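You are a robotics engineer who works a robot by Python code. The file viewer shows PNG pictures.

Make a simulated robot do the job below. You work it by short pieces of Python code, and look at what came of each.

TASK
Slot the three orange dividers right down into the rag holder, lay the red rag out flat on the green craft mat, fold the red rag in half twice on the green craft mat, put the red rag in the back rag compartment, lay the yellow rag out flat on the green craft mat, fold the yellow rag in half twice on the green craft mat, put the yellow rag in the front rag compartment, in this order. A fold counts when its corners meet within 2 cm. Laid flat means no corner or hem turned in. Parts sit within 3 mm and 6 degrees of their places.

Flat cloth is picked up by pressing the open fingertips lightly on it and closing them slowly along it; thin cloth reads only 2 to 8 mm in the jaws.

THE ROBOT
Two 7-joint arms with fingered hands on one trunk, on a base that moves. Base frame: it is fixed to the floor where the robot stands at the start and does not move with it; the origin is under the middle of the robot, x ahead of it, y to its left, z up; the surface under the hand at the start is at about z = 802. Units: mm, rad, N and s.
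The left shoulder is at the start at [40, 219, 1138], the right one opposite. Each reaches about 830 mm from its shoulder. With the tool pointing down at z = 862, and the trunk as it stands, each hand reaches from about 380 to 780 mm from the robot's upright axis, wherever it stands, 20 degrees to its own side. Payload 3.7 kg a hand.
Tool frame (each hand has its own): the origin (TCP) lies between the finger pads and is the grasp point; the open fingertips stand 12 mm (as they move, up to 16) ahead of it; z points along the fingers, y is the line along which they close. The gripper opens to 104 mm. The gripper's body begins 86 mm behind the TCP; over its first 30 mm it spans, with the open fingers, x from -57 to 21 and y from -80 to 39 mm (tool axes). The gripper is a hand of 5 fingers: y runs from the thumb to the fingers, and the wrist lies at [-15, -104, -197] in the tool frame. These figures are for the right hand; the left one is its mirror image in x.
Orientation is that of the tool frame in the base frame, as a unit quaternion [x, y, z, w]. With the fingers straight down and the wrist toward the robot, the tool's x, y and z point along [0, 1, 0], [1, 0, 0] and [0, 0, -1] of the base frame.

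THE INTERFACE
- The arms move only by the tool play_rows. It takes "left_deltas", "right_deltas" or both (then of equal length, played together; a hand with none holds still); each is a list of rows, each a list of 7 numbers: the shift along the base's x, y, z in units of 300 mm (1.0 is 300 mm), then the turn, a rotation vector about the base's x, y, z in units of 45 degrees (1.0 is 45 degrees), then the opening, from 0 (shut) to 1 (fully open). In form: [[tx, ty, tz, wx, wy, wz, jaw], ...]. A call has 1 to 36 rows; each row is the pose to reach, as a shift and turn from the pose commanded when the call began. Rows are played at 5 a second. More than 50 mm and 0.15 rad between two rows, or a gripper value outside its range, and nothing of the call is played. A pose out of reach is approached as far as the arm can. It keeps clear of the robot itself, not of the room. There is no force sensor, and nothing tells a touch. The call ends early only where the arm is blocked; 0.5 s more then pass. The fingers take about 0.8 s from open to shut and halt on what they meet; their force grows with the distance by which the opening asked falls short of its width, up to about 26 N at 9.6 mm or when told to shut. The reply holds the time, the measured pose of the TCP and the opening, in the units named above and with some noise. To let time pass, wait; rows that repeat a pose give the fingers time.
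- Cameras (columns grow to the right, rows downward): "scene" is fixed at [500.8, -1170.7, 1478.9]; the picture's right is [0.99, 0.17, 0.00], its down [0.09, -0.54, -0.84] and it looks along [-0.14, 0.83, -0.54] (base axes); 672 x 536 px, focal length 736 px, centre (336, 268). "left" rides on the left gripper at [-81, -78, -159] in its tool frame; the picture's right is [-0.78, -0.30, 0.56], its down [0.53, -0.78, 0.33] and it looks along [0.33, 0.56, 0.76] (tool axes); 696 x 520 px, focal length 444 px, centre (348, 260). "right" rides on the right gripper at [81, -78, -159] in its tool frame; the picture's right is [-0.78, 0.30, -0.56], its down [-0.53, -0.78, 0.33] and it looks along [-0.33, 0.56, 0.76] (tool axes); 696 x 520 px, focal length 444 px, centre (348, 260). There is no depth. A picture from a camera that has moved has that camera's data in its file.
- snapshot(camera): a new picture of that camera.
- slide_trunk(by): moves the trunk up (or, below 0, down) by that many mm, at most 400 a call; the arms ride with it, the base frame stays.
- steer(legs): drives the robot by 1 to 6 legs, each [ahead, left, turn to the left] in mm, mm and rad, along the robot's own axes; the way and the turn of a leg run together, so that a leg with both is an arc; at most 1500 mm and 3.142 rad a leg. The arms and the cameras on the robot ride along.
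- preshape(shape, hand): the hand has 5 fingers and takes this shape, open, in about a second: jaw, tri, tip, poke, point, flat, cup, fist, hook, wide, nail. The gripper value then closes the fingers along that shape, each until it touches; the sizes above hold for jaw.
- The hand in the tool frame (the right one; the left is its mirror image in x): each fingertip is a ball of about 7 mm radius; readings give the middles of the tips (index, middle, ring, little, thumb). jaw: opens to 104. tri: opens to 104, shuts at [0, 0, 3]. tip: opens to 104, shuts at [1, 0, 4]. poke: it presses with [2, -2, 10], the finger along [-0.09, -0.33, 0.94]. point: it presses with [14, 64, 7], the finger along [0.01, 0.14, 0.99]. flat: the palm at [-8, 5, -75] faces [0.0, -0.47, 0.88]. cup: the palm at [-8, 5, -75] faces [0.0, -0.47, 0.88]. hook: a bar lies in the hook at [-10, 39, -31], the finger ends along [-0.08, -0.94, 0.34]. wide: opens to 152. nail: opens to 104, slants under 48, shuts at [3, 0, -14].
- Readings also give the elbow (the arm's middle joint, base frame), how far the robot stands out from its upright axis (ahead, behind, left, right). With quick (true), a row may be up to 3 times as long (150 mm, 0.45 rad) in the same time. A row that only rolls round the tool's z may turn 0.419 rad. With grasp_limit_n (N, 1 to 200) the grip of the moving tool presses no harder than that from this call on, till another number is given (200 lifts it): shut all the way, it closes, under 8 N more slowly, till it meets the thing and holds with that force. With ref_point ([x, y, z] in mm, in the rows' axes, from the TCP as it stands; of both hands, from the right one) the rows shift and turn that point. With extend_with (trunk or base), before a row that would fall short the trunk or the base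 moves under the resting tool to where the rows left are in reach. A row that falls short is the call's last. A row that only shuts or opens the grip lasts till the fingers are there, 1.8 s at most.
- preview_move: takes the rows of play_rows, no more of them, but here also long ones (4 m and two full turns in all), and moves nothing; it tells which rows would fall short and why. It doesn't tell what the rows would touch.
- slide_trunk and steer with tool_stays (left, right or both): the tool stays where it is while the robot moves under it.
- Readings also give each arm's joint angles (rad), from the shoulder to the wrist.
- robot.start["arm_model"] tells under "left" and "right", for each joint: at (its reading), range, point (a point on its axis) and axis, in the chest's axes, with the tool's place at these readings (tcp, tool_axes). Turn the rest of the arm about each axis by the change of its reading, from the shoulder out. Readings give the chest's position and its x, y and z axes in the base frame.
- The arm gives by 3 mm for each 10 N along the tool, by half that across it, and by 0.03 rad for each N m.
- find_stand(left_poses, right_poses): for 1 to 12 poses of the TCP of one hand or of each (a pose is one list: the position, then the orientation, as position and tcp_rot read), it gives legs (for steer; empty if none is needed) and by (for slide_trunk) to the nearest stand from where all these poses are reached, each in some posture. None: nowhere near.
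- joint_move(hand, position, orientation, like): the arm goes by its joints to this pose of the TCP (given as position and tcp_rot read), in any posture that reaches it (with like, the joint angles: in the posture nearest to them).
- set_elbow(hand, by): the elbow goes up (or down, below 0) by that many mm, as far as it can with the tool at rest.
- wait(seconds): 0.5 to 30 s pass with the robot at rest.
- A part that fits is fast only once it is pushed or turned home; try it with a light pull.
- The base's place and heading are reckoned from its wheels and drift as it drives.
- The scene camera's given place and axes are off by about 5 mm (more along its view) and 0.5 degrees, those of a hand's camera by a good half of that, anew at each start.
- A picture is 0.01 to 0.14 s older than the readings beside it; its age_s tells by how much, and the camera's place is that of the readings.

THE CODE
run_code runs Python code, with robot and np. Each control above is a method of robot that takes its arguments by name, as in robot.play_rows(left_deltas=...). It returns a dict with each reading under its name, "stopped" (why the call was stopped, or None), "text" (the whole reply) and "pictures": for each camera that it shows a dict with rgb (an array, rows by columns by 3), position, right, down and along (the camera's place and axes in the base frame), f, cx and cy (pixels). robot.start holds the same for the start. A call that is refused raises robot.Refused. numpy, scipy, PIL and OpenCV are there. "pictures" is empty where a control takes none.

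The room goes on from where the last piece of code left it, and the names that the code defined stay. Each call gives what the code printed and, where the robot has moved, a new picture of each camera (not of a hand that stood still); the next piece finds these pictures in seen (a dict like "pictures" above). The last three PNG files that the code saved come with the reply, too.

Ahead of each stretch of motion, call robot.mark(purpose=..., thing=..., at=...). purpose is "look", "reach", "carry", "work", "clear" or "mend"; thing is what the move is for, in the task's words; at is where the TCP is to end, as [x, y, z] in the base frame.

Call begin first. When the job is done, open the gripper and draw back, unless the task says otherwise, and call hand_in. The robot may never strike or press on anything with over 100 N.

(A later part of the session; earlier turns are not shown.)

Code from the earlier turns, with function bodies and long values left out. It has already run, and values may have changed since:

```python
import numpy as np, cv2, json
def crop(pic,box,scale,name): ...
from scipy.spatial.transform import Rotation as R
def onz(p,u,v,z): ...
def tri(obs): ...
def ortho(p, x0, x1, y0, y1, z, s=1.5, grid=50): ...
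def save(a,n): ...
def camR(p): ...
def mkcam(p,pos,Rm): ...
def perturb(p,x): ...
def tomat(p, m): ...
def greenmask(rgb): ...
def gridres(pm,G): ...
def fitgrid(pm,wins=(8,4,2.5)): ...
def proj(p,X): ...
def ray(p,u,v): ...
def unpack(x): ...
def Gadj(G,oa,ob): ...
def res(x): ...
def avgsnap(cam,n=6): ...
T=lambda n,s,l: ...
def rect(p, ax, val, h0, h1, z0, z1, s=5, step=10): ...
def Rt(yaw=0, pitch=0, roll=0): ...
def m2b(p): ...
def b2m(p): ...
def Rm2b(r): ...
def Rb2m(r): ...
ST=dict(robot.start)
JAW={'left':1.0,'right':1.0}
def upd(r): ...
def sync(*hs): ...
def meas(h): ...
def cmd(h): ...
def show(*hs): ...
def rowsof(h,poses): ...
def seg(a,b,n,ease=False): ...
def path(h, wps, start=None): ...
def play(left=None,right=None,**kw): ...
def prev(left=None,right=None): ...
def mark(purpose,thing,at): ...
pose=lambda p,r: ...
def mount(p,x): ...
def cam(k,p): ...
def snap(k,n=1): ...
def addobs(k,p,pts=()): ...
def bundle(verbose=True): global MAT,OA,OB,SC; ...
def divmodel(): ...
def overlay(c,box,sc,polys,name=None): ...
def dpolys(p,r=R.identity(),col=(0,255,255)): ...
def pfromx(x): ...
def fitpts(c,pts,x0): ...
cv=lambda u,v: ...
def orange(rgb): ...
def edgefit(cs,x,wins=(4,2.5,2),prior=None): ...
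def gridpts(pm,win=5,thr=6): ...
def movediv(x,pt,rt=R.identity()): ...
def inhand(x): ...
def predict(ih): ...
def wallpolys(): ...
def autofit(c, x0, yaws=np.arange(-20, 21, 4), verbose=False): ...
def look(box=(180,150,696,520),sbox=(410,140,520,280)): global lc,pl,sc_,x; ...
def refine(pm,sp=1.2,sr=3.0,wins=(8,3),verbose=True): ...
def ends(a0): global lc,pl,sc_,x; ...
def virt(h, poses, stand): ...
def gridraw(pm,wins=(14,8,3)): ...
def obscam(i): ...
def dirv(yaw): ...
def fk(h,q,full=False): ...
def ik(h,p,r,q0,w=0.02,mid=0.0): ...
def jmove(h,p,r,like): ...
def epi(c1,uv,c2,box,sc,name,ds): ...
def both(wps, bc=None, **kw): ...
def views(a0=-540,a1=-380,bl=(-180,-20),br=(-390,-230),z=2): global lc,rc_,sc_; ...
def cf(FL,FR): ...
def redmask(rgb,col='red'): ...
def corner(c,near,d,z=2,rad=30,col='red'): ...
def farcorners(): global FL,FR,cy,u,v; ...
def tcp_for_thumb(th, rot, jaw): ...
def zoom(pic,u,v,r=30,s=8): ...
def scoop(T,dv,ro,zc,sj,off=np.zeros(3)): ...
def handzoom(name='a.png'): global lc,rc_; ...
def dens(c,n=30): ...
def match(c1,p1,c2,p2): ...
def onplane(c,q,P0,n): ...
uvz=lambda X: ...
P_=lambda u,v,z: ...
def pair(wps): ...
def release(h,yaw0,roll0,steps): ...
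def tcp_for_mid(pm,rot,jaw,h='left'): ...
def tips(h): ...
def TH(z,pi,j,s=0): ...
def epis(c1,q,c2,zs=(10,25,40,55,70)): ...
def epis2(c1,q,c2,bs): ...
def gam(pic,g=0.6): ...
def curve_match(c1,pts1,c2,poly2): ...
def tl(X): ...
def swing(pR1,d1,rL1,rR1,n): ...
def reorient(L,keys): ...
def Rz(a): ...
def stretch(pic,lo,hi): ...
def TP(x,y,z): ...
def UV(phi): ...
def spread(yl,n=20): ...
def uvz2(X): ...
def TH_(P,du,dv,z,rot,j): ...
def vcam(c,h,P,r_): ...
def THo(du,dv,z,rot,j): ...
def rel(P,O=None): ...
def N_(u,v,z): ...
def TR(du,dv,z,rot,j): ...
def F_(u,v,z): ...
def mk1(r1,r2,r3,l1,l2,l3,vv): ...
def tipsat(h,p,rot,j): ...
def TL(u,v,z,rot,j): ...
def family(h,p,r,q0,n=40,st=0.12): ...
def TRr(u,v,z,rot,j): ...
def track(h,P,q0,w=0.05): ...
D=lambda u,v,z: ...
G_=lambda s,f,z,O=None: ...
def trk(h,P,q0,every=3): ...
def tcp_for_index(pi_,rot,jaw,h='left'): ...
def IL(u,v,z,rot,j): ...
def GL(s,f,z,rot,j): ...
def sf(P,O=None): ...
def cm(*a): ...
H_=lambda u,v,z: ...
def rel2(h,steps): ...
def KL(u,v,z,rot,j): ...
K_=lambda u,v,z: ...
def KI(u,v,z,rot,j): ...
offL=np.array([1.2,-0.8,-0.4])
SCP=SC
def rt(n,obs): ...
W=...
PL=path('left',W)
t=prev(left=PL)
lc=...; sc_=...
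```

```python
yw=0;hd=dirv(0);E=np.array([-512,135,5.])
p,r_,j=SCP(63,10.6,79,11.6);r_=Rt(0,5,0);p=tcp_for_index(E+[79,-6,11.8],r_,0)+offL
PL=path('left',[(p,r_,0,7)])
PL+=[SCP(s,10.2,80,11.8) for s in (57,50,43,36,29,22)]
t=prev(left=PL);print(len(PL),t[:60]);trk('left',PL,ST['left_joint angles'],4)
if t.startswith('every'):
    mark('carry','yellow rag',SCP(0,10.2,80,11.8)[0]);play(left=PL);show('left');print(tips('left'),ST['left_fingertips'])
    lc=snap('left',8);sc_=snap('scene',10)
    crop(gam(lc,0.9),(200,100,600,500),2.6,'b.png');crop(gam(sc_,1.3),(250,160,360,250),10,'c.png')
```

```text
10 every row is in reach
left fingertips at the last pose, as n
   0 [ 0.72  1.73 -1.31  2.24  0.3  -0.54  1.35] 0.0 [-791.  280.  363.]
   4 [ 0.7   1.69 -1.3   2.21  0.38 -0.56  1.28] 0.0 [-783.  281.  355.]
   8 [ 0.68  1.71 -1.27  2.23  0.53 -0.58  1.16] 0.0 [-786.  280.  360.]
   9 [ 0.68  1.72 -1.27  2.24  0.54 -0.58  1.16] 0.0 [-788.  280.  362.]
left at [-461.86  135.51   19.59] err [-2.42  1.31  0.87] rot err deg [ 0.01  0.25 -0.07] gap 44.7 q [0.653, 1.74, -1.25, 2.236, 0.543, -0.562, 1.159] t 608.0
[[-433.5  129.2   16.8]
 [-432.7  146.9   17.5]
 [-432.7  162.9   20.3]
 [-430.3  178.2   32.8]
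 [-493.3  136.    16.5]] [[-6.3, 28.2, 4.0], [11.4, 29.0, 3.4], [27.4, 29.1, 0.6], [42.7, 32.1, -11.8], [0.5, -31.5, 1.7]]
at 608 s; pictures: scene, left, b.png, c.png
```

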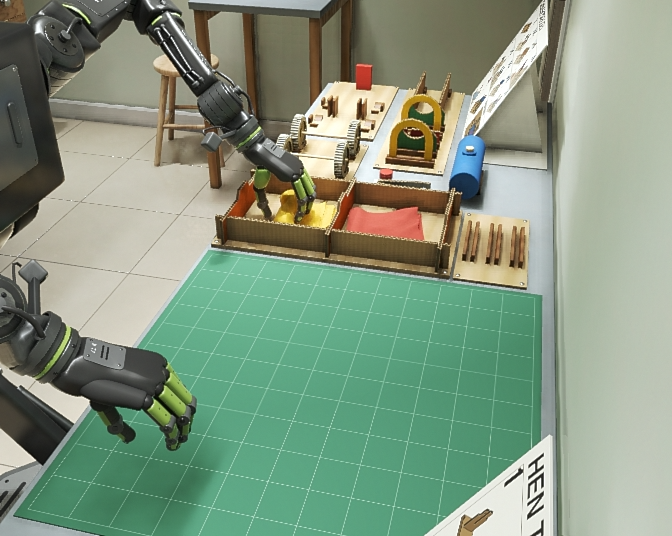

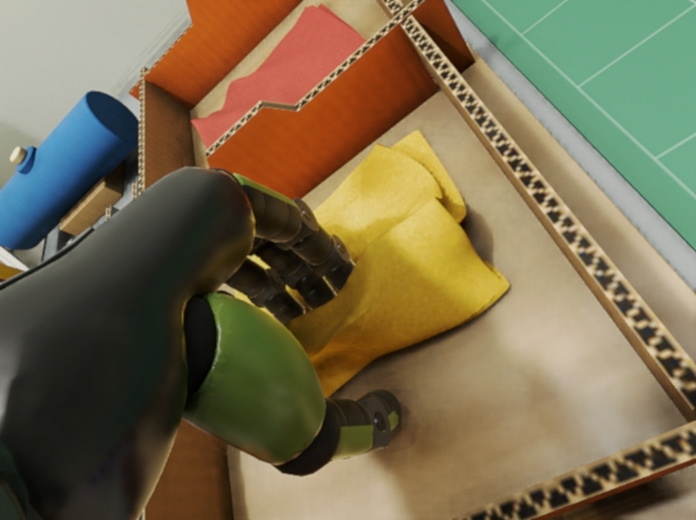

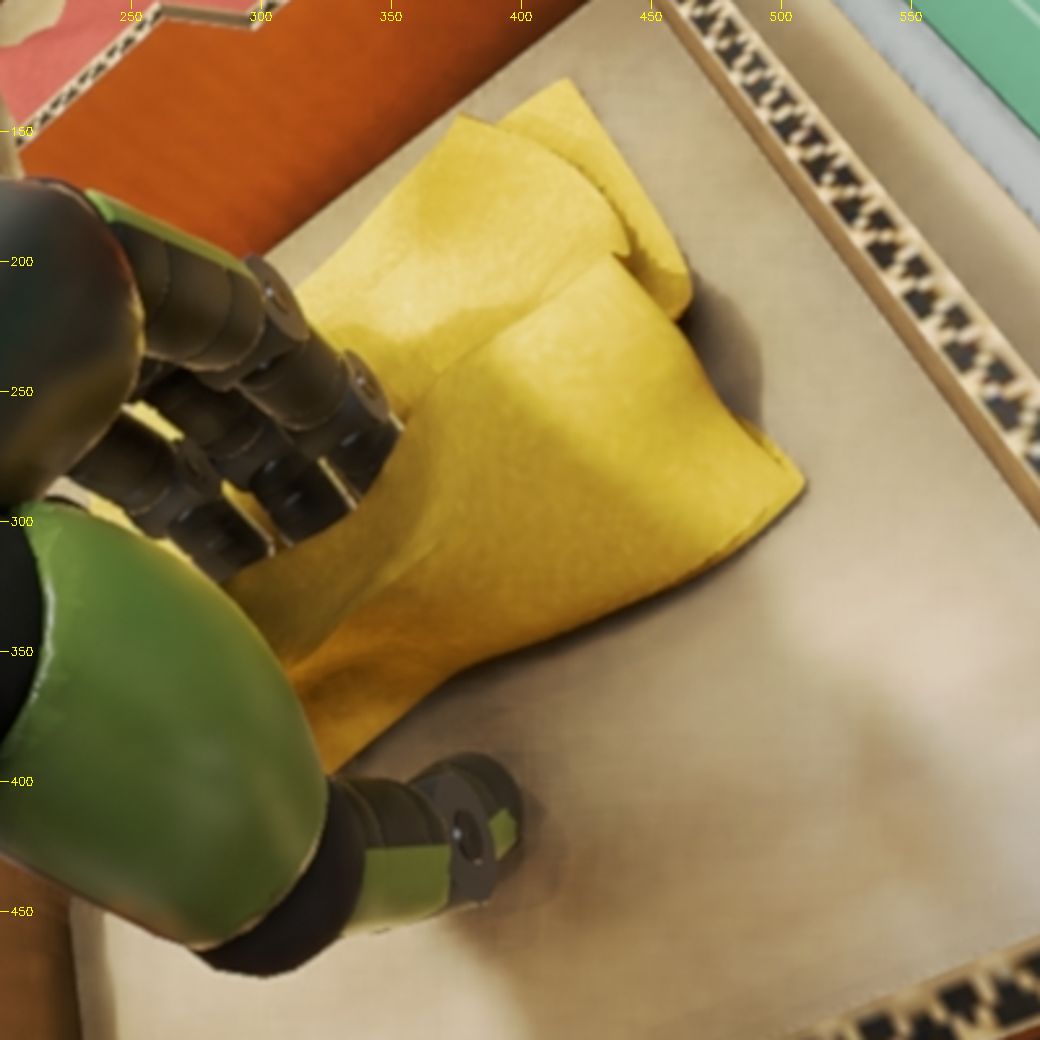

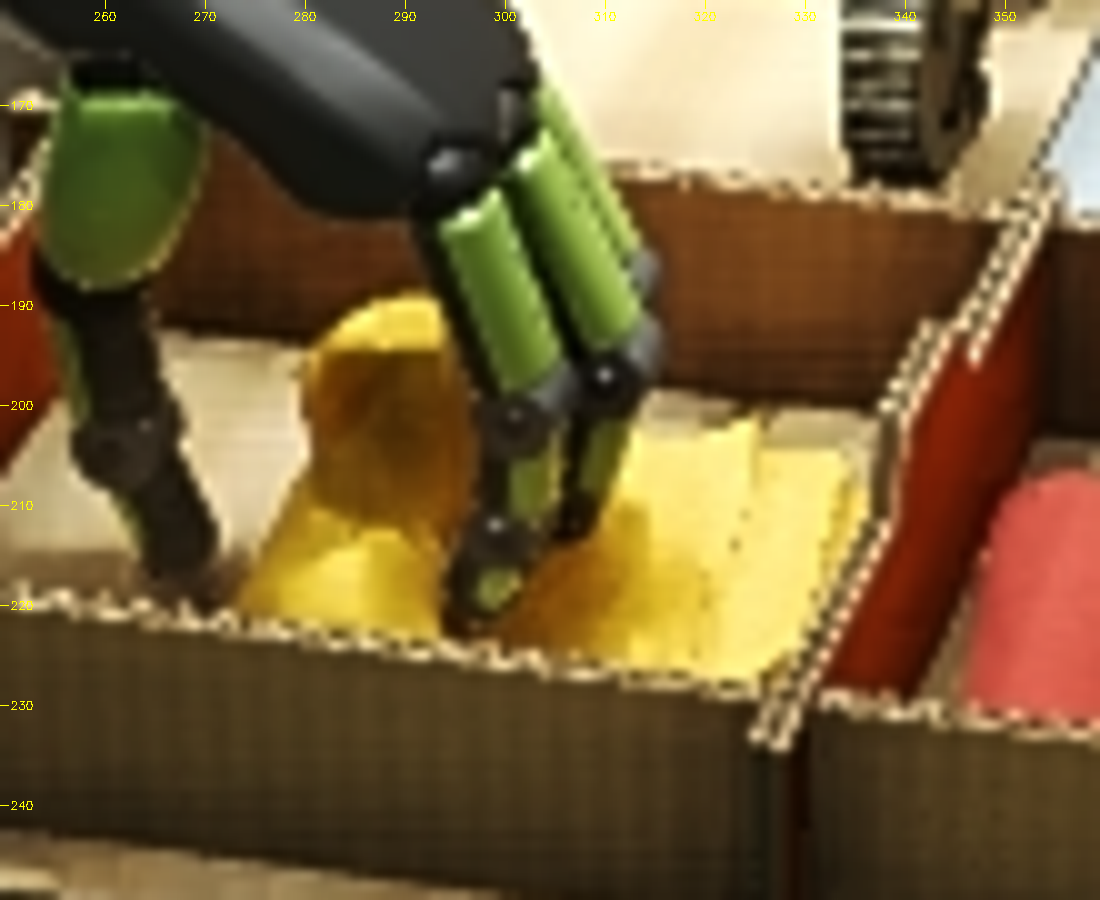

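```python
for z in (5,8,12): print(z,[onz(lc,*q,z)[:2].round() for q in ((510,286),(478,317),(430,339),(380,358),(355,378),(328,397))])
print('near bottom',onz(lc,418,130,7),'near top',onz(lc,377,144,18))
print('c3',onz(sc_,333.5,204.7,13),'c4',onz(sc_,325.3,201,19),'ridge far top',onz(sc_,289,189,40))
print('floor line',[onz(lc,*q,5)[:2].round(1) for q in ((441,90),(370,148),(302,196))],[onz(lc,*q,5)[:2].round(1) for q in ((232,480),(237,515))])
print('front divider top',[onz(lc,*q,53)[:2].round(1) for q in ((690,420),(600,460),(470,515))])
print('scene floor corner',[onz(sc_,261,192,z).round(1) for z in (2,5,8)],'top corner',onz(sc_,261,171.5,53))
crop(gam(lc,1.0),(290,110,540,410),3.6,'a.png')
```

```text
5 [array([-468.,   72.]), array([-472.,   89.]), array([-470.,  110.]), array([-467.,  135.]), array([-469.,  150.]), array([-471.,  166.])]
8 [array([-469.,   72.]), array([-474.,   88.]), array([-472.,  109.]), array([-468.,  133.]), array([-470.,  148.]), array([-472.,  164.])]
12 [array([-471.,   71.]), array([-475.,   87.]), array([-474.,  108.]), array([-470.,  132.]), array([-472.,  146.]), array([-474.,  161.])]
near bottom [-368.23   70.46    7.  ] near top [-369.8    90.42   18.  ]
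c3 [-380.17  204.21   13.  ] c4 [-396.2   203.92   19.  ] ridge far top [-465.07  195.47   40.  ]
floor line [array([-352.5,   50.1]), array([-354.1,   97.7]), array([-350.4,  148. ])] [array([-483.5,  231.8]), array([-499.2,  231. ])]
front divider top [array([-535.1,   51.1]), array([-535.8,   70.7]), array([-536.5,  103.7])]
scene floor corner [array([-537.7,  240.4,    2. ]), array([-535.7,  234.9,    5. ]), array([-533.7,  229.4,    8. ])] top corner [-531.32  229.06   53.  ]
at 608 s; pictures: a.png
```

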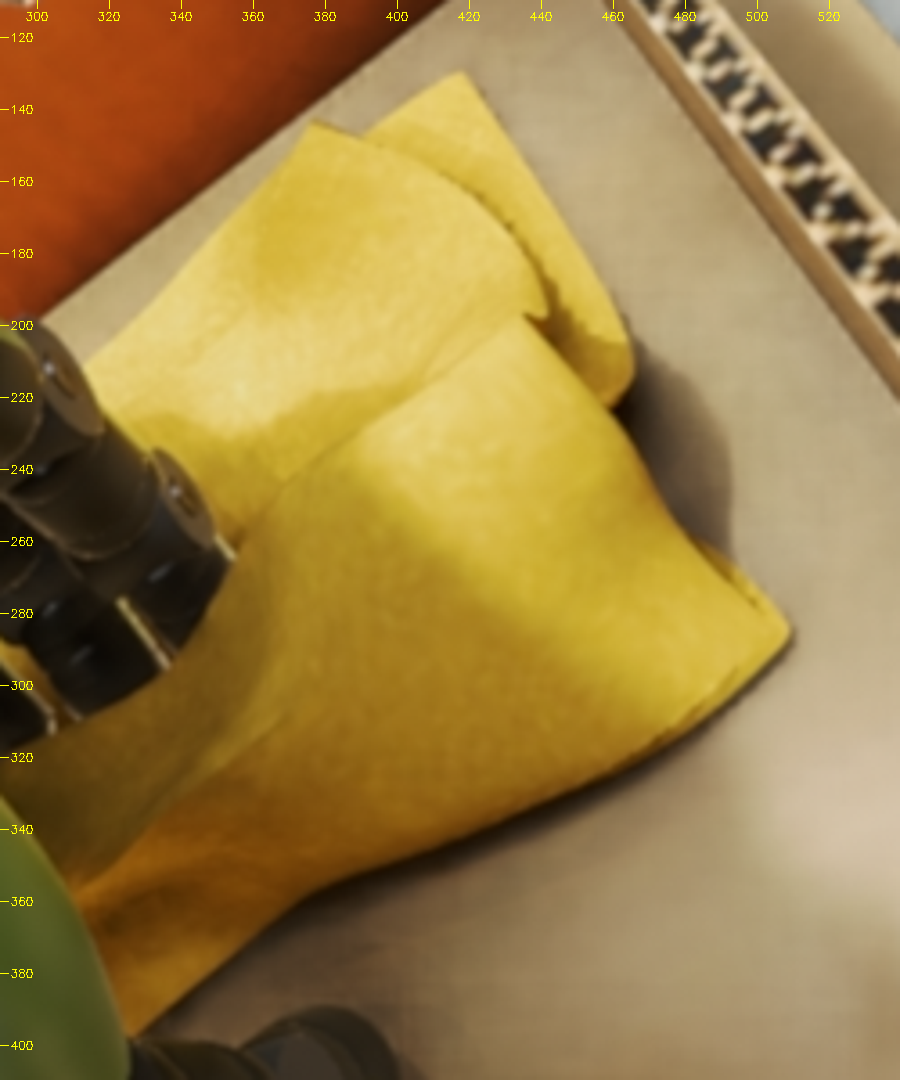

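```python
E=np.array([-512,134,5.])
p0,r0=cmd('left')
A_=SCP(54,22,98,24);jj=A_[2]
PL=[(p0+[1,0,7],r0,JAW['left']),SCP(36,23,90,25),A_]+[(p,r_,jj) for p,r_,j in (SCP(54,16,98,18.5),SCP(54,11.5,98,14),SCP(54,8.8,98,11.3))]
t=prev(left=PL);print(len(PL),t[:60])
if t.startswith('every'):
    mark('mend','yellow rag',SCP(10,8.8,98,11.3)[0]);play(left=PL);show('left');print(tips('left'),ST['left_fingertips'],tipsat('left',np.zeros(3),R.identity(),jj)[[0,4]])
    lc=snap('left',8);sc_=snap('scene',10)
    crop(gam(lc,0.9),(200,100,600,500),2.6,'b.png');crop(gam(sc_,1.3),(250,160,360,250),10,'c.png')
```

```text
6 every row is in reach
left fingertips at the last pose, as n
left at [-436.22  134.5    20.39] err [-1.67  1.3   2.61] rot err deg [ 0.    0.43 -0.07] gap 26.9 q [0.654, 1.676, -1.208, 2.183, 0.555, -0.579, 1.138] t 609.8
[[-418.9  129.    18.9]
 [-416.6  145.3   19.3]
 [-420.2  162.7   21.5]
 [-419.5  176.6   33.3]
 [-455.   133.9   16.8]] [[-5.5, 17.2, 2.8], [10.8, 19.5, 2.6], [28.2, 16.0, 0.1], [42.1, 17.6, -11.6], [-0.6, -19.0, 2.1]] [[ -6.    21.52   3.72]
 [  0.   -22.52   2.72]]
at 610 s; pictures: scene, left, b.png, c.png
```

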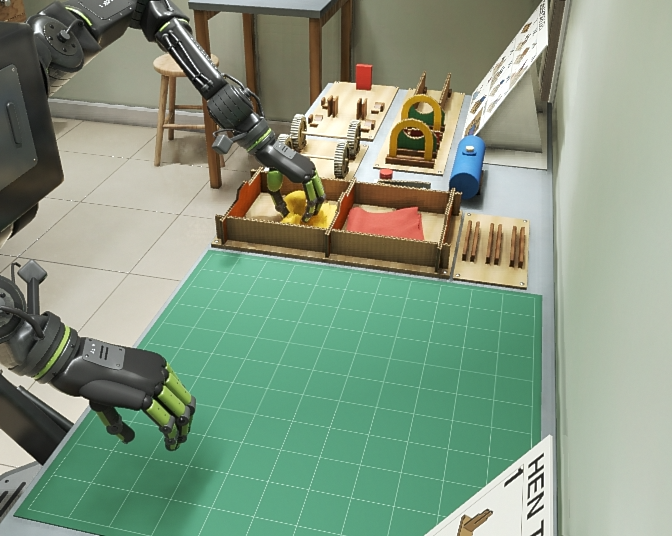

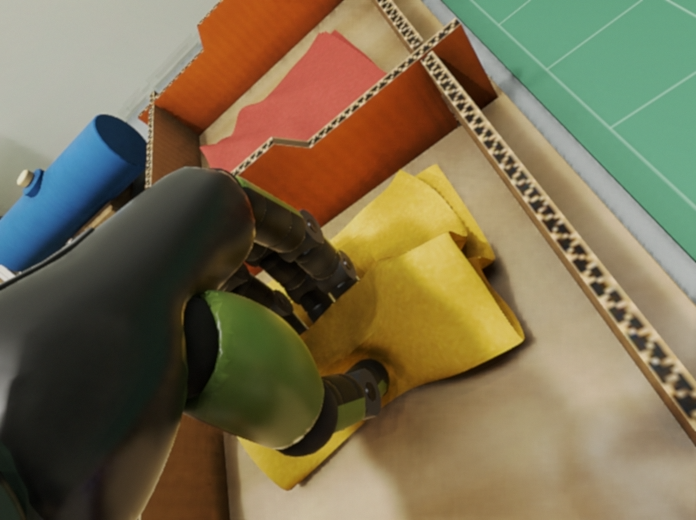

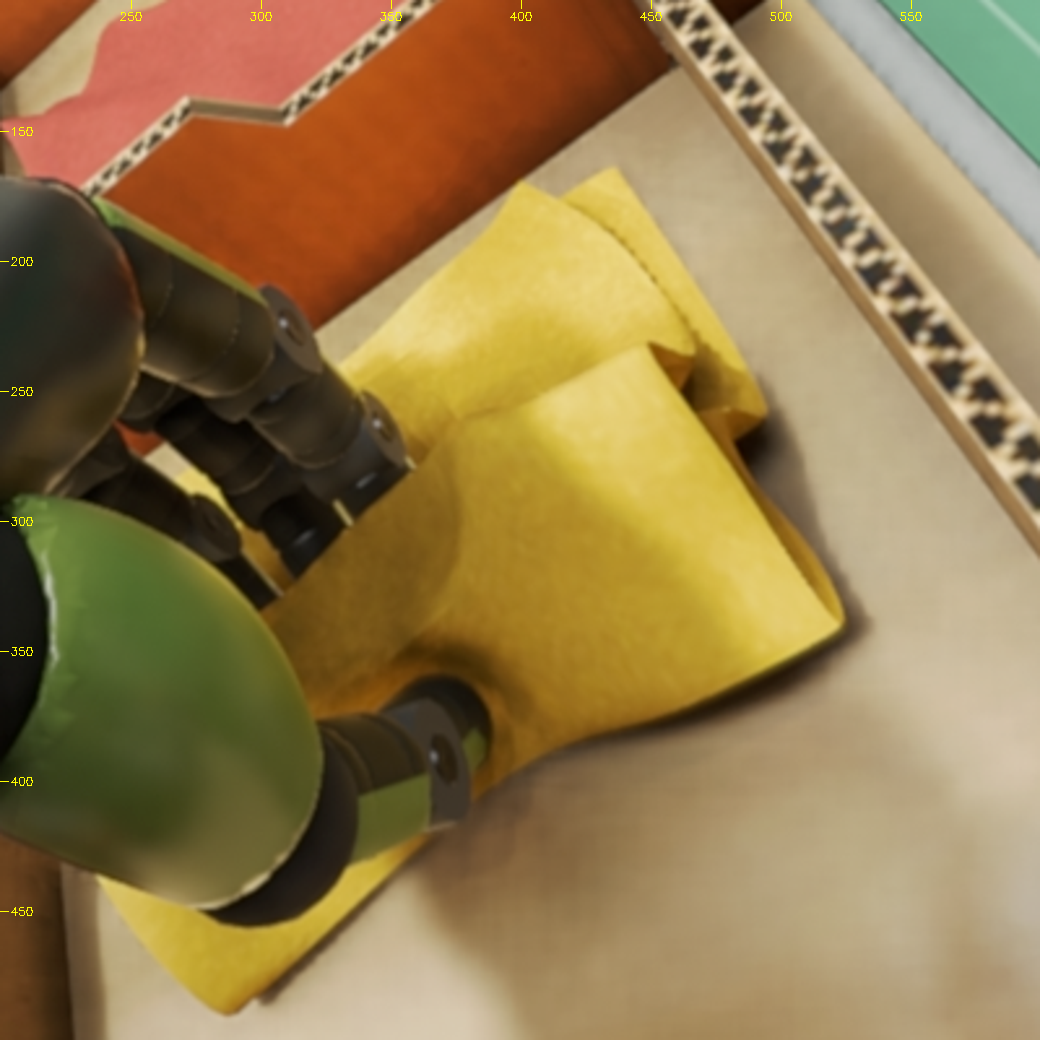

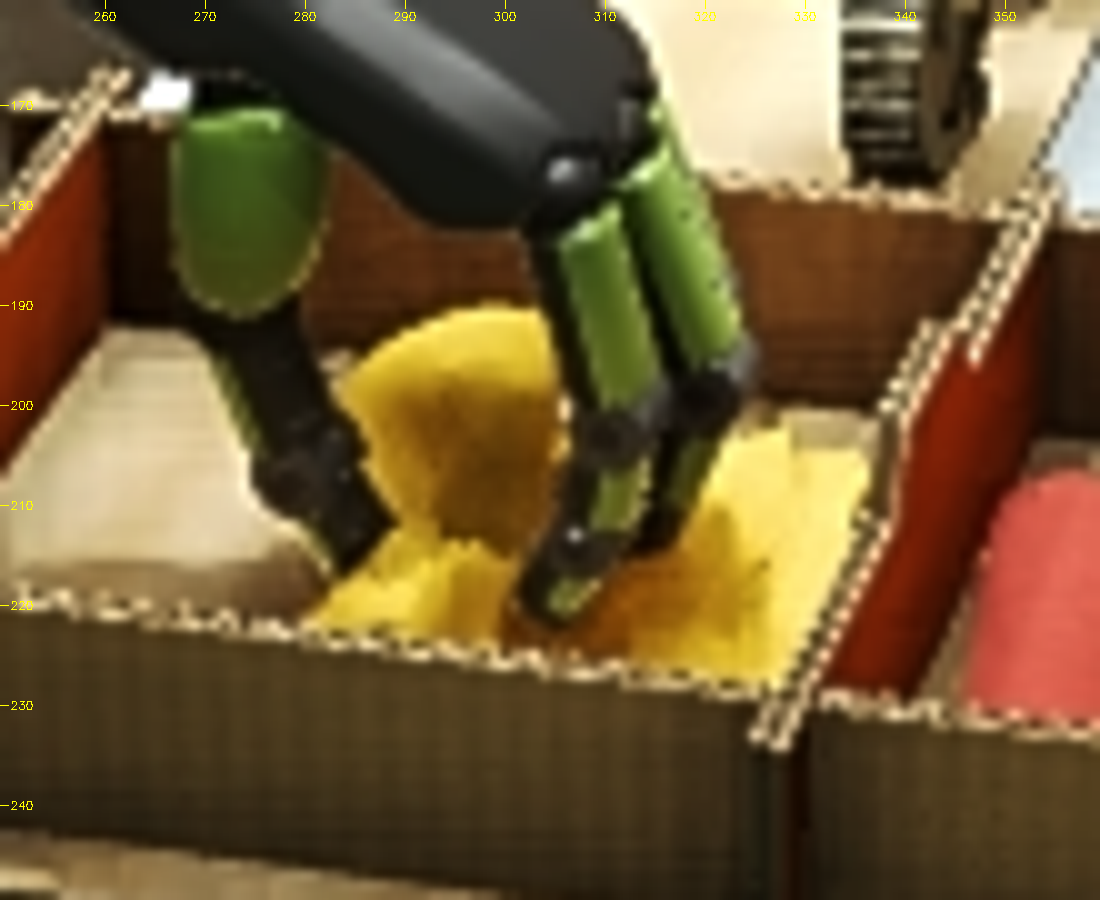

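```python
p,r_,j=SCP(54,7.4,98,10.8)
PL=[(p,r_,JAW['left'])]+[SCP(s,7.4,98,10.8) for s in (49,43,37,31)]
mark('mend','yellow rag',SCP(10,7.4,98,10.8)[0]);play(left=PL);show('left');print(tips('left'),ST['left_fingertips'],tipsat('left',np.zeros(3),R.identity(),JAW['left'])[[0,4]])
lc=snap('left',8);sc_=snap('scene',10)
crop(gam(lc,0.9),(200,100,600,500),2.6,'b.png');crop(gam(sc_,1.3),(250,160,360,250),10,'c.png')
```

```text
left at [-446.62  131.42   22.09] err [-0.61 -1.78  5.27] rot err deg [0.06 0.12 0.01] gap 53.7 q [0.644, 1.703, -1.216, 2.21, 0.541, -0.578, 1.159] t 611.3
[[-414.6  125.1   19.7]
 [-412.8  142.9   20.4]
 [-413.4  159.2   24. ]
 [-413.1  174.    36.4]
 [-483.3  132.1   16.8]] [[-6.3, 31.8, 4.5], [11.5, 33.6, 3.9], [27.8, 33.3, 0.3], [42.6, 34.4, -12.0], [0.7, -36.9, 2.8]] [[ -6.    33.04   3.5 ]
 [  0.   -34.04   2.5 ]]
at 612 s; pictures: scene, left, b.png, c.png
```

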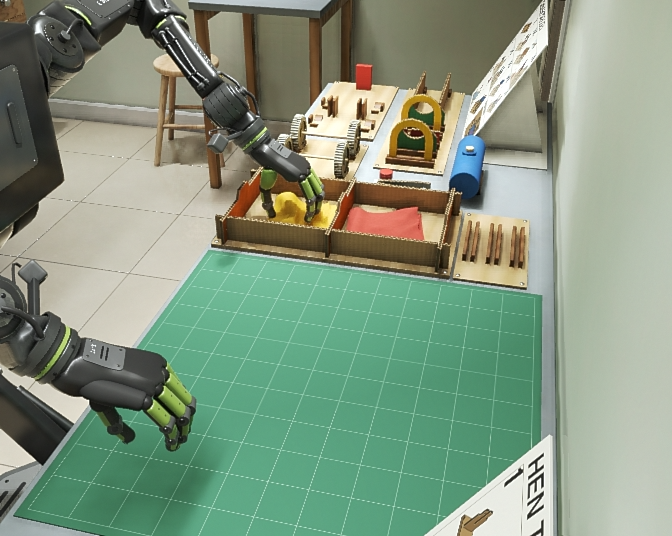

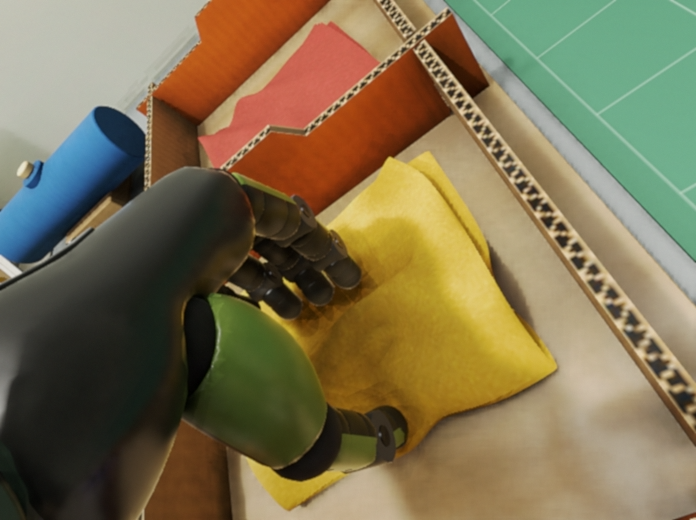

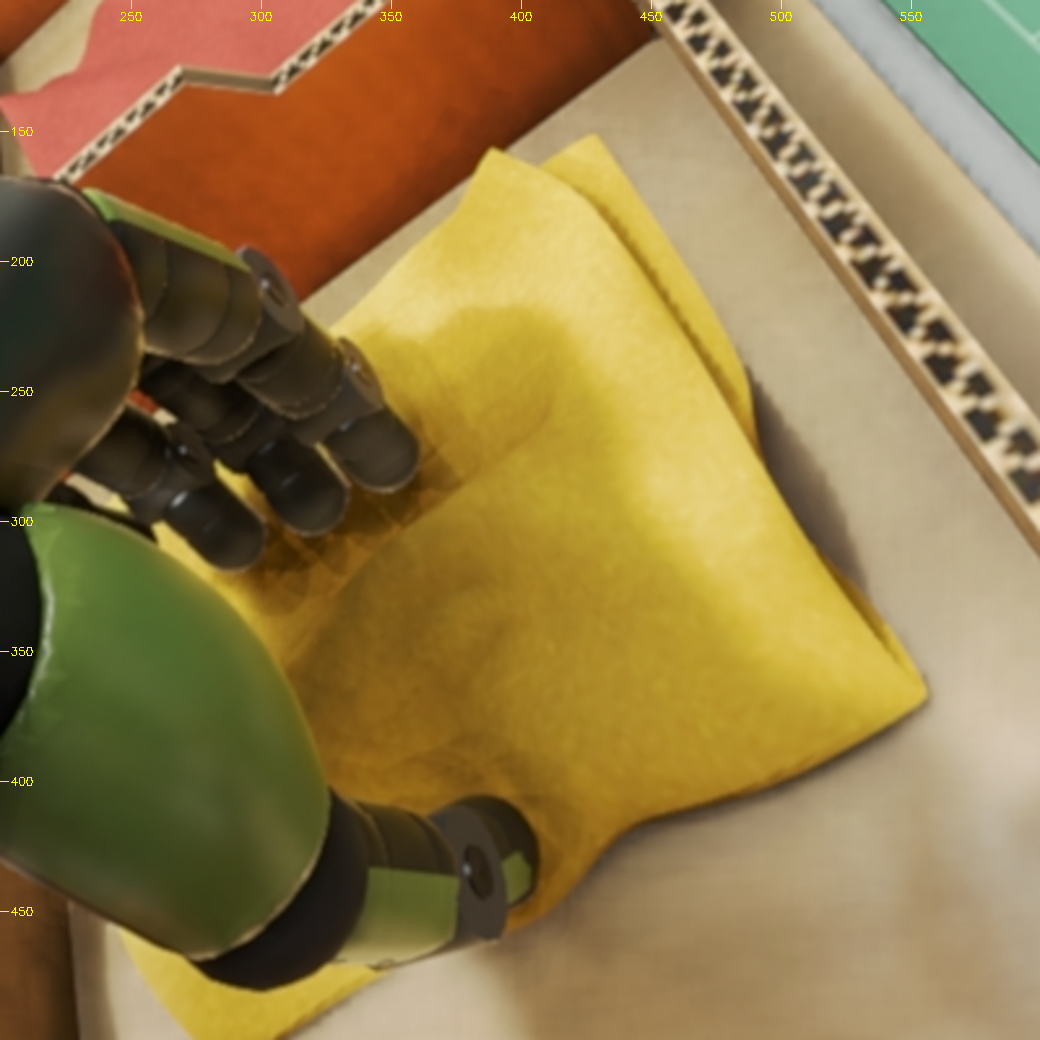

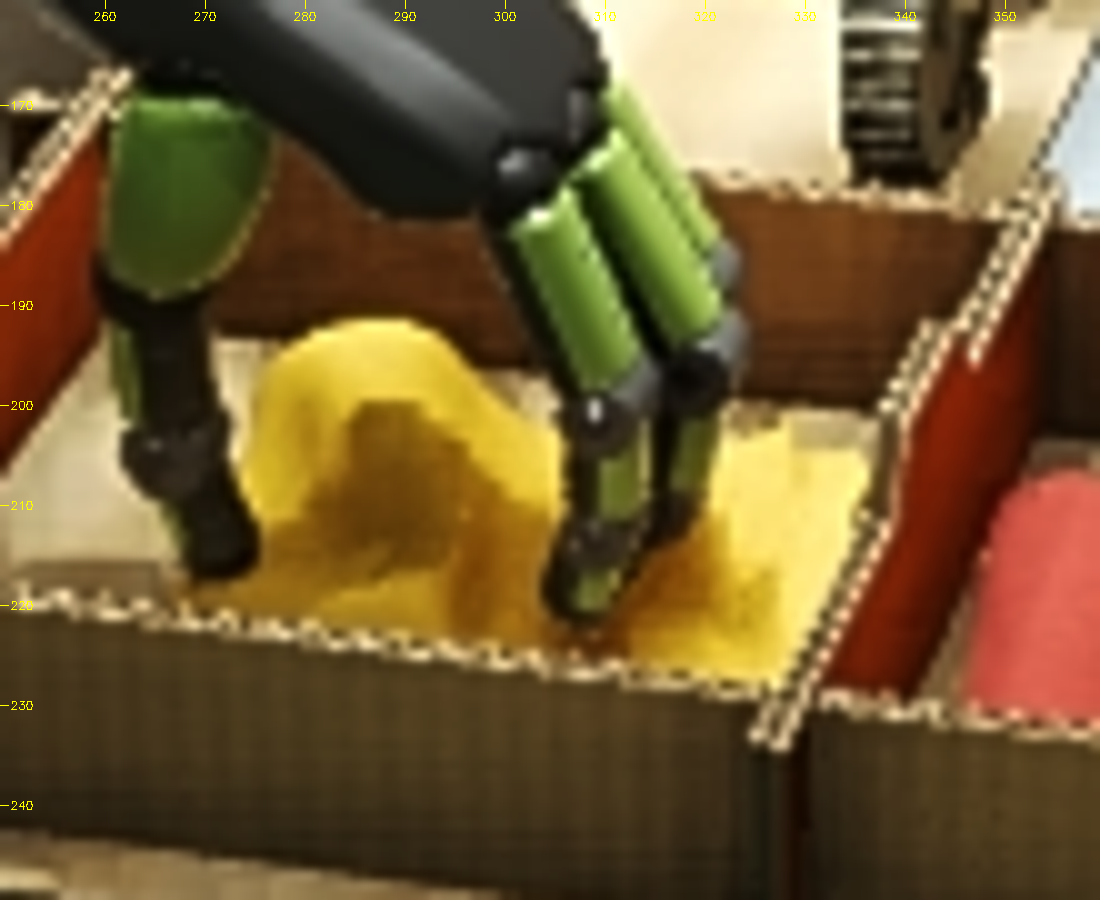

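```python
for z in (8,12): print(z,[onz(lc,*q,z)[:2].round() for q in ((556,366),(500,401),(440,420),(415,447),(392,459),(345,474),(288,510))])
print('near bottom',onz(lc,428,152,8),'near top',onz(lc,389,156,20))
print('c3',onz(sc_,336.5,204.7,14),'c4',onz(sc_,328.5,202,19),'far hump',onz(sc_,287,191.5,35),onz(sc_,275,200,20))
crop(gam(lc,1.0),(220,330,460,520),4.5,'a.png');crop(gam(sc_,2.0),(305,185,355,235),18,'b.png')
```

```text
8 [array([-487.,   69.]), array([-489.,   92.]), array([-486.,  116.]), array([-491.,  129.]), array([-492.,  140.]), array([-489.,  163.]), array([-492.,  195.])]
12 [array([-488.,   69.]), array([-490.,   91.]), array([-487.,  114.]), array([-492.,  127.]), array([-493.,  138.]), array([-490.,  160.]), array([-493.,  191.])]
near bottom [-367.46   69.26    8.  ] near top [-365.65   85.25   20.  ]
c3 [-374.2   203.81   14.  ] c4 [-389.31  201.5    19.  ] far hump [-468.71  193.93   35.  ] [-489.53  182.41   20.  ]
at 612 s; pictures: a.png, b.png
```

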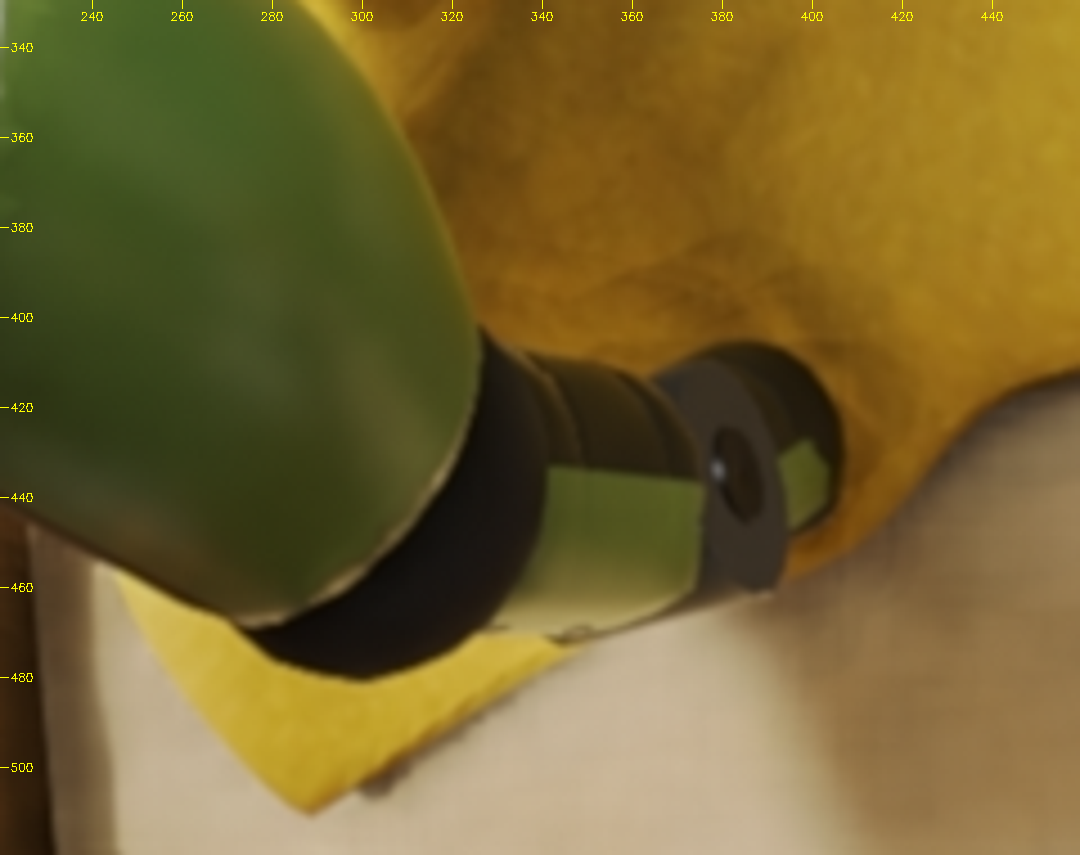

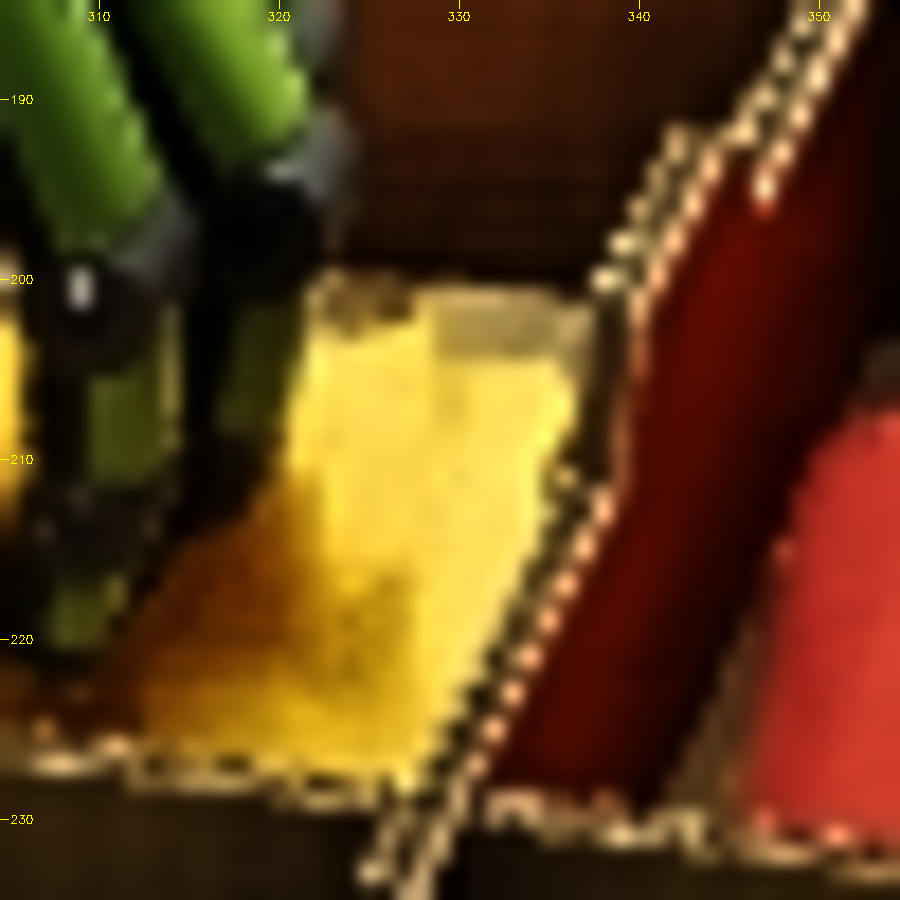

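```python
p,r_,j=SCP(31,9.8,99,11.2)
PL=[(p,r_,JAW['left'])]+[SCP(s,9.8,99,11.2) for s in (27,22,17,13)]
mark('mend','yellow rag',PL[-1][0]);play(left=PL);show('left');print(tips('left'),ST['left_fingertips'],tipsat('left',np.zeros(3),R.identity(),JAW['left'])[[0,4]])
lc=snap('left',8);sc_=snap('scene',10)
crop(gam(lc,0.9),(200,100,620,520),2.5,'b.png');crop(gam(sc_,1.8),(240,165,355,240),10,'c.png')
```

```text
left at [-455.38  134.58   19.79] err [-0.99  1.38  1.58] rot err deg [ 0.13  0.36 -0.07] gap 71.3 q [0.634, 1.714, -1.201, 2.218, 0.614, -0.595, 1.101] t 613.1
[[-413.5  128.3   16. ]
 [-412.9  145.4   16.2]
 [-411.9  162.7   20.1]
 [-411.3  176.3   34.2]
 [-499.4  134.2   15.9]] [[-6.2, 41.8, 4.8], [10.9, 42.4, 4.6], [28.2, 43.4, 0.8], [41.8, 44.4, -13.3], [-0.4, -44.1, 2.8]] [[ -6.    42.51   3.32]
 [  0.   -43.51   2.32]]
at 613 s; pictures: scene, left, b.png, c.png
```

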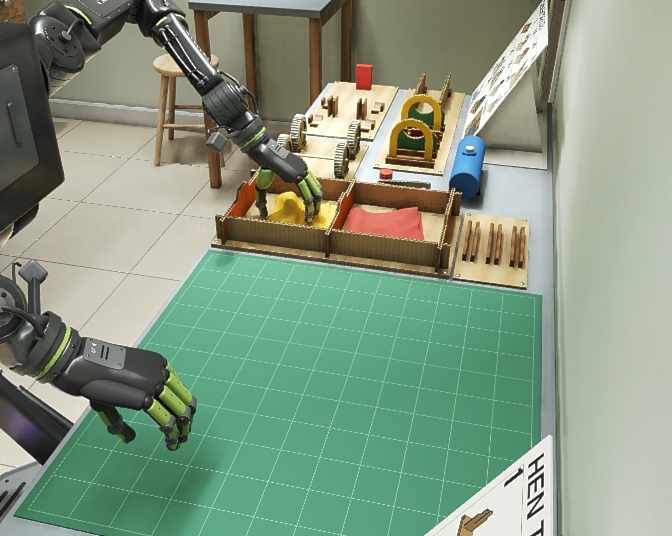

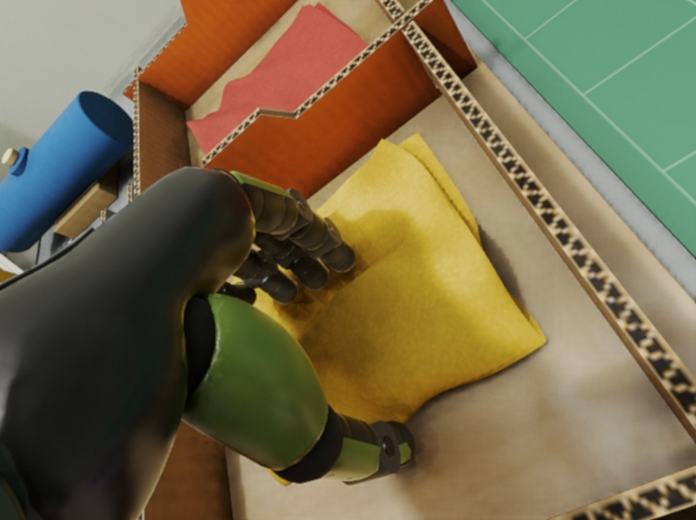

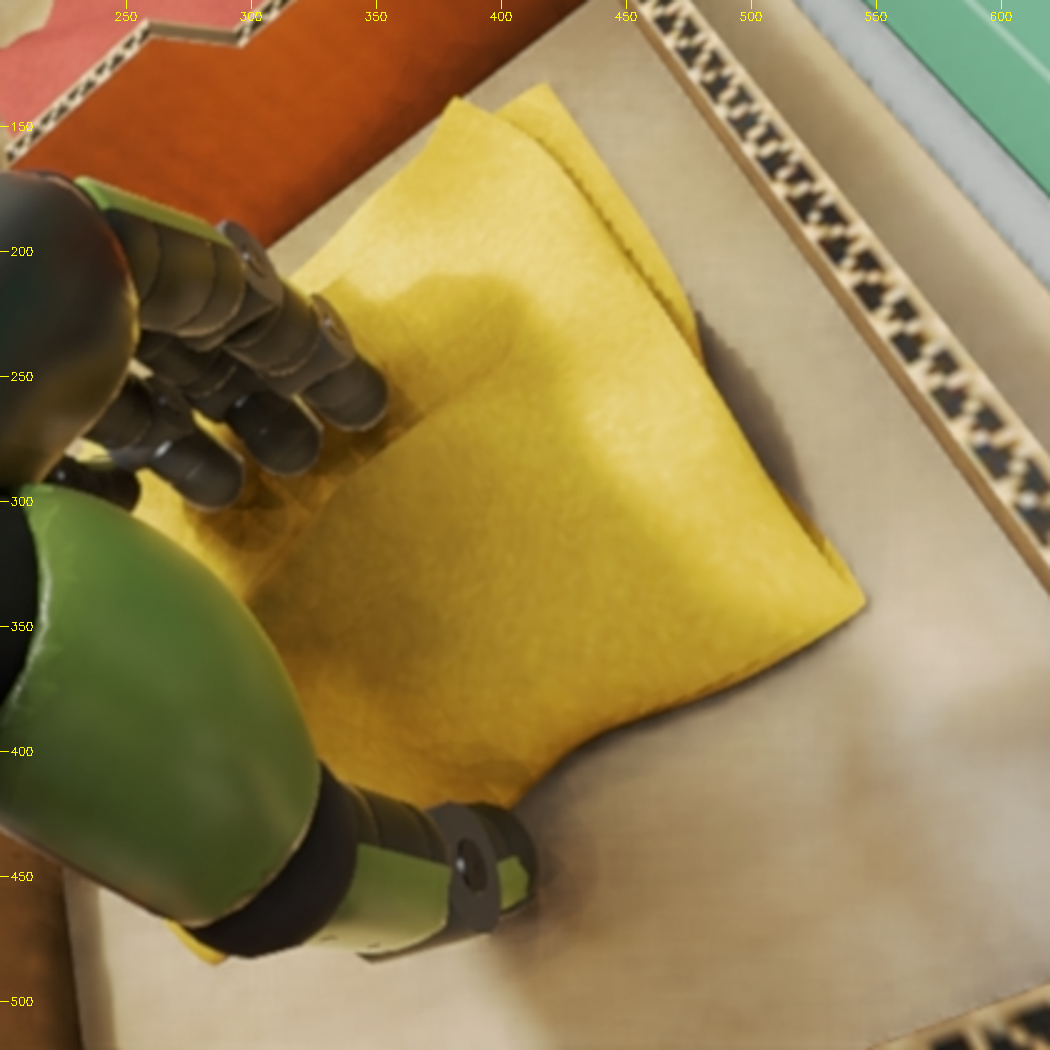

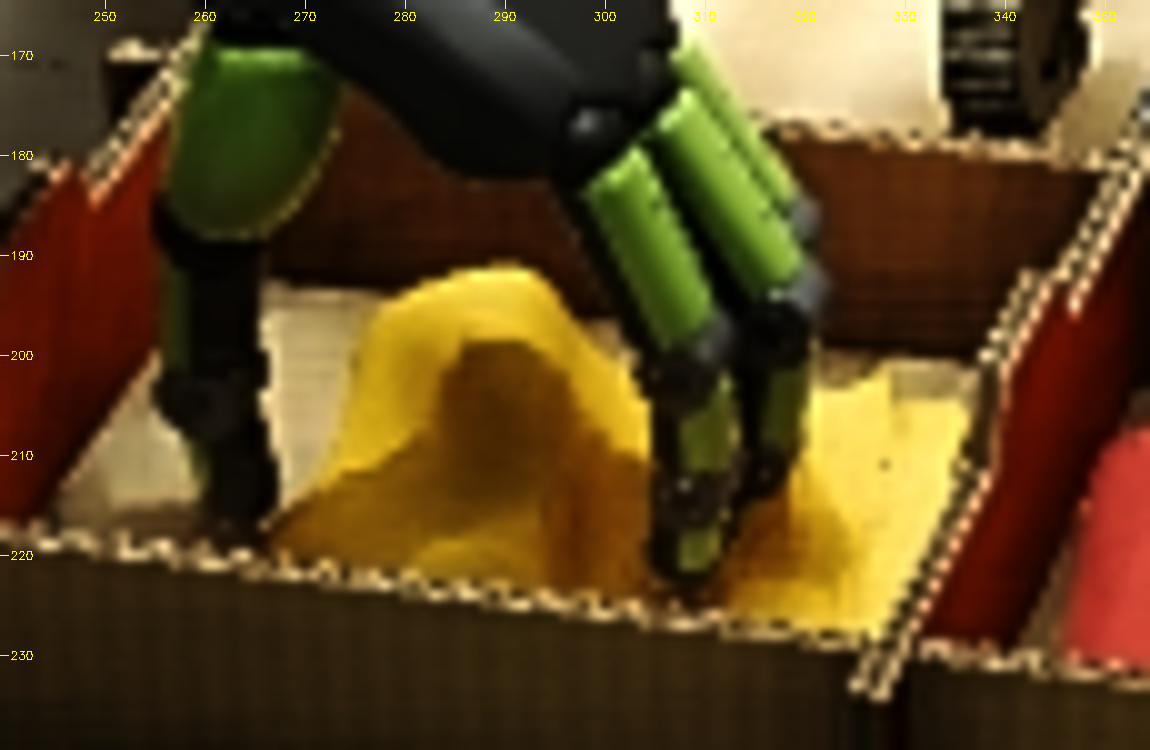

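```python
p0,r0=meas('left')
def camat(p,rot):
    d=dict(lc);dR=rot*r0.inv()
    d['position']=np.array(p)+dR.apply(np.array(lc['position'])-p0)
    for k in ('right','down','along'): d[k]=dR.apply(lc[k])
    return d
print([k for k in lc])
X=np.array([[-367,203,8],[-389,202,19],[-470,195,30],[-490,195,8],[-490,69,8],[-367,69,8]],float)
for p,ro in (((-450,170,110),Rt(10,5,0)),((-450,170,110),Rt(25,10,0)),((-460,185,120),Rt(10,15,0)),((-470,160,100),Rt(20,10,0)),((-440,200,120),Rt(15,5,0)),((-480,150,130),Rt(0,5,0)),((-440,175,70),Rt(20,0,0))):
    print(p,proj(camat(p,ro),X).round().tolist(),prev(left=path('left',[(cmd('left')[0]+[0,0,40],None,0.5,20),(np.array(p,float),ro,0.5,30)]))[:70].split('\n')[0])
```

```text
['position', 'right', 'down', 'along', 'f', 'cx', 'cy', 'age_s', 'rgb', 'sd']
(-450, 170, 110) [[386.0, 287.0], [383.0, 308.0], [405.0, 428.0], [430.0, 470.0], [688.0, 417.0], [578.0, 203.0]] every row is in reach
(-450, 170, 110) [[421.0, 282.0], [411.0, 304.0], [399.0, 429.0], [416.0, 474.0], [696.0, 508.0], [646.0, 243.0]] every row is in reach
(-460, 185, 120) [[427.0, 302.0], [424.0, 320.0], [442.0, 433.0], [467.0, 482.0], [750.0, 427.0], [625.0, 219.0]] every row is in reach
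(-470, 160, 100) [[393.0, 261.0], [385.0, 280.0], [378.0, 393.0], [398.0, 438.0], [654.0, 427.0], [595.0, 200.0]] every row is in reach
(-440, 200, 120) [[440.0, 285.0], [439.0, 309.0], [463.0, 439.0], [485.0, 484.0], [788.0, 460.0], [666.0, 213.0]] every row is in reach
(-480, 150, 130) [[355.0, 293.0], [355.0, 310.0], [386.0, 404.0], [413.0, 439.0], [605.0, 348.0], [502.0, 198.0]] every row is in reach
(-440, 175, 70) [[370.0, 251.0], [363.0, 278.0], [367.0, 423.0], [390.0, 468.0], [696.0, 470.0], [612.0, 183.0]] every row is in reach
at 613 s; pictures: scene
```

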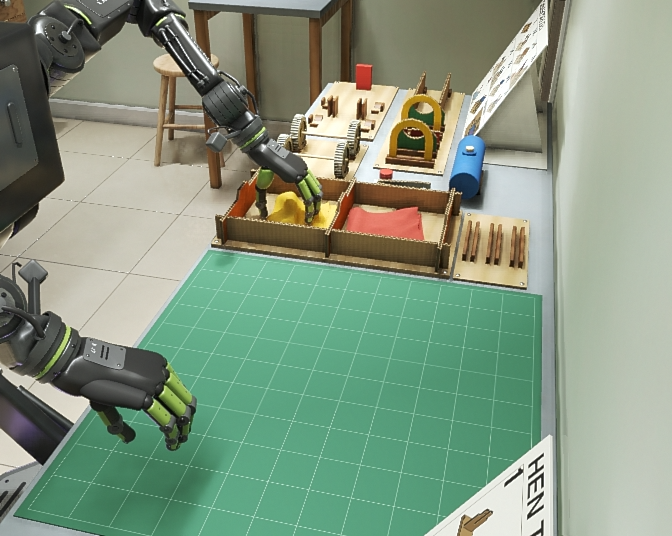

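```python
p0c,r0c=cmd('left')
PL=[(p0c+[0,0,7],r0c,JAW['left'])]+path('left',[(p0c+[2,2,42],Rt(2,4,0),0.55,18),(np.array([-450,178,108.]),Rt(12,9,0),0.4,28)],(p0c+[0,0,7],r0c,JAW['left']))
t=prev(left=PL);print(len(PL),t[:40])
mark('clear','yellow rag',PL[-1][0]);play(left=PL);show('left')
lc=snap('left',12);sc_=snap('scene',16)
crop(gam(lc,1.1),(340,170,696,520),3,'a.png');crop(gam(lc,1.3),(360,250,470,350),9,'b.png');crop(gam(sc_,2.0),(255,175,355,240),11,'c.png')
```

```text
6 every row is in reach
left fingertips at
left at [-452.45  179.12  110.49] err [-2.45  1.12  2.49] rot err deg [-0.    0.22  0.12] gap 41.7 q [0.836, 1.923, -1.208, 2.309, 0.703, -0.653, 1.197] t 614.9
at 615 s; pictures: scene, left, a.png, b.png, c.png
```

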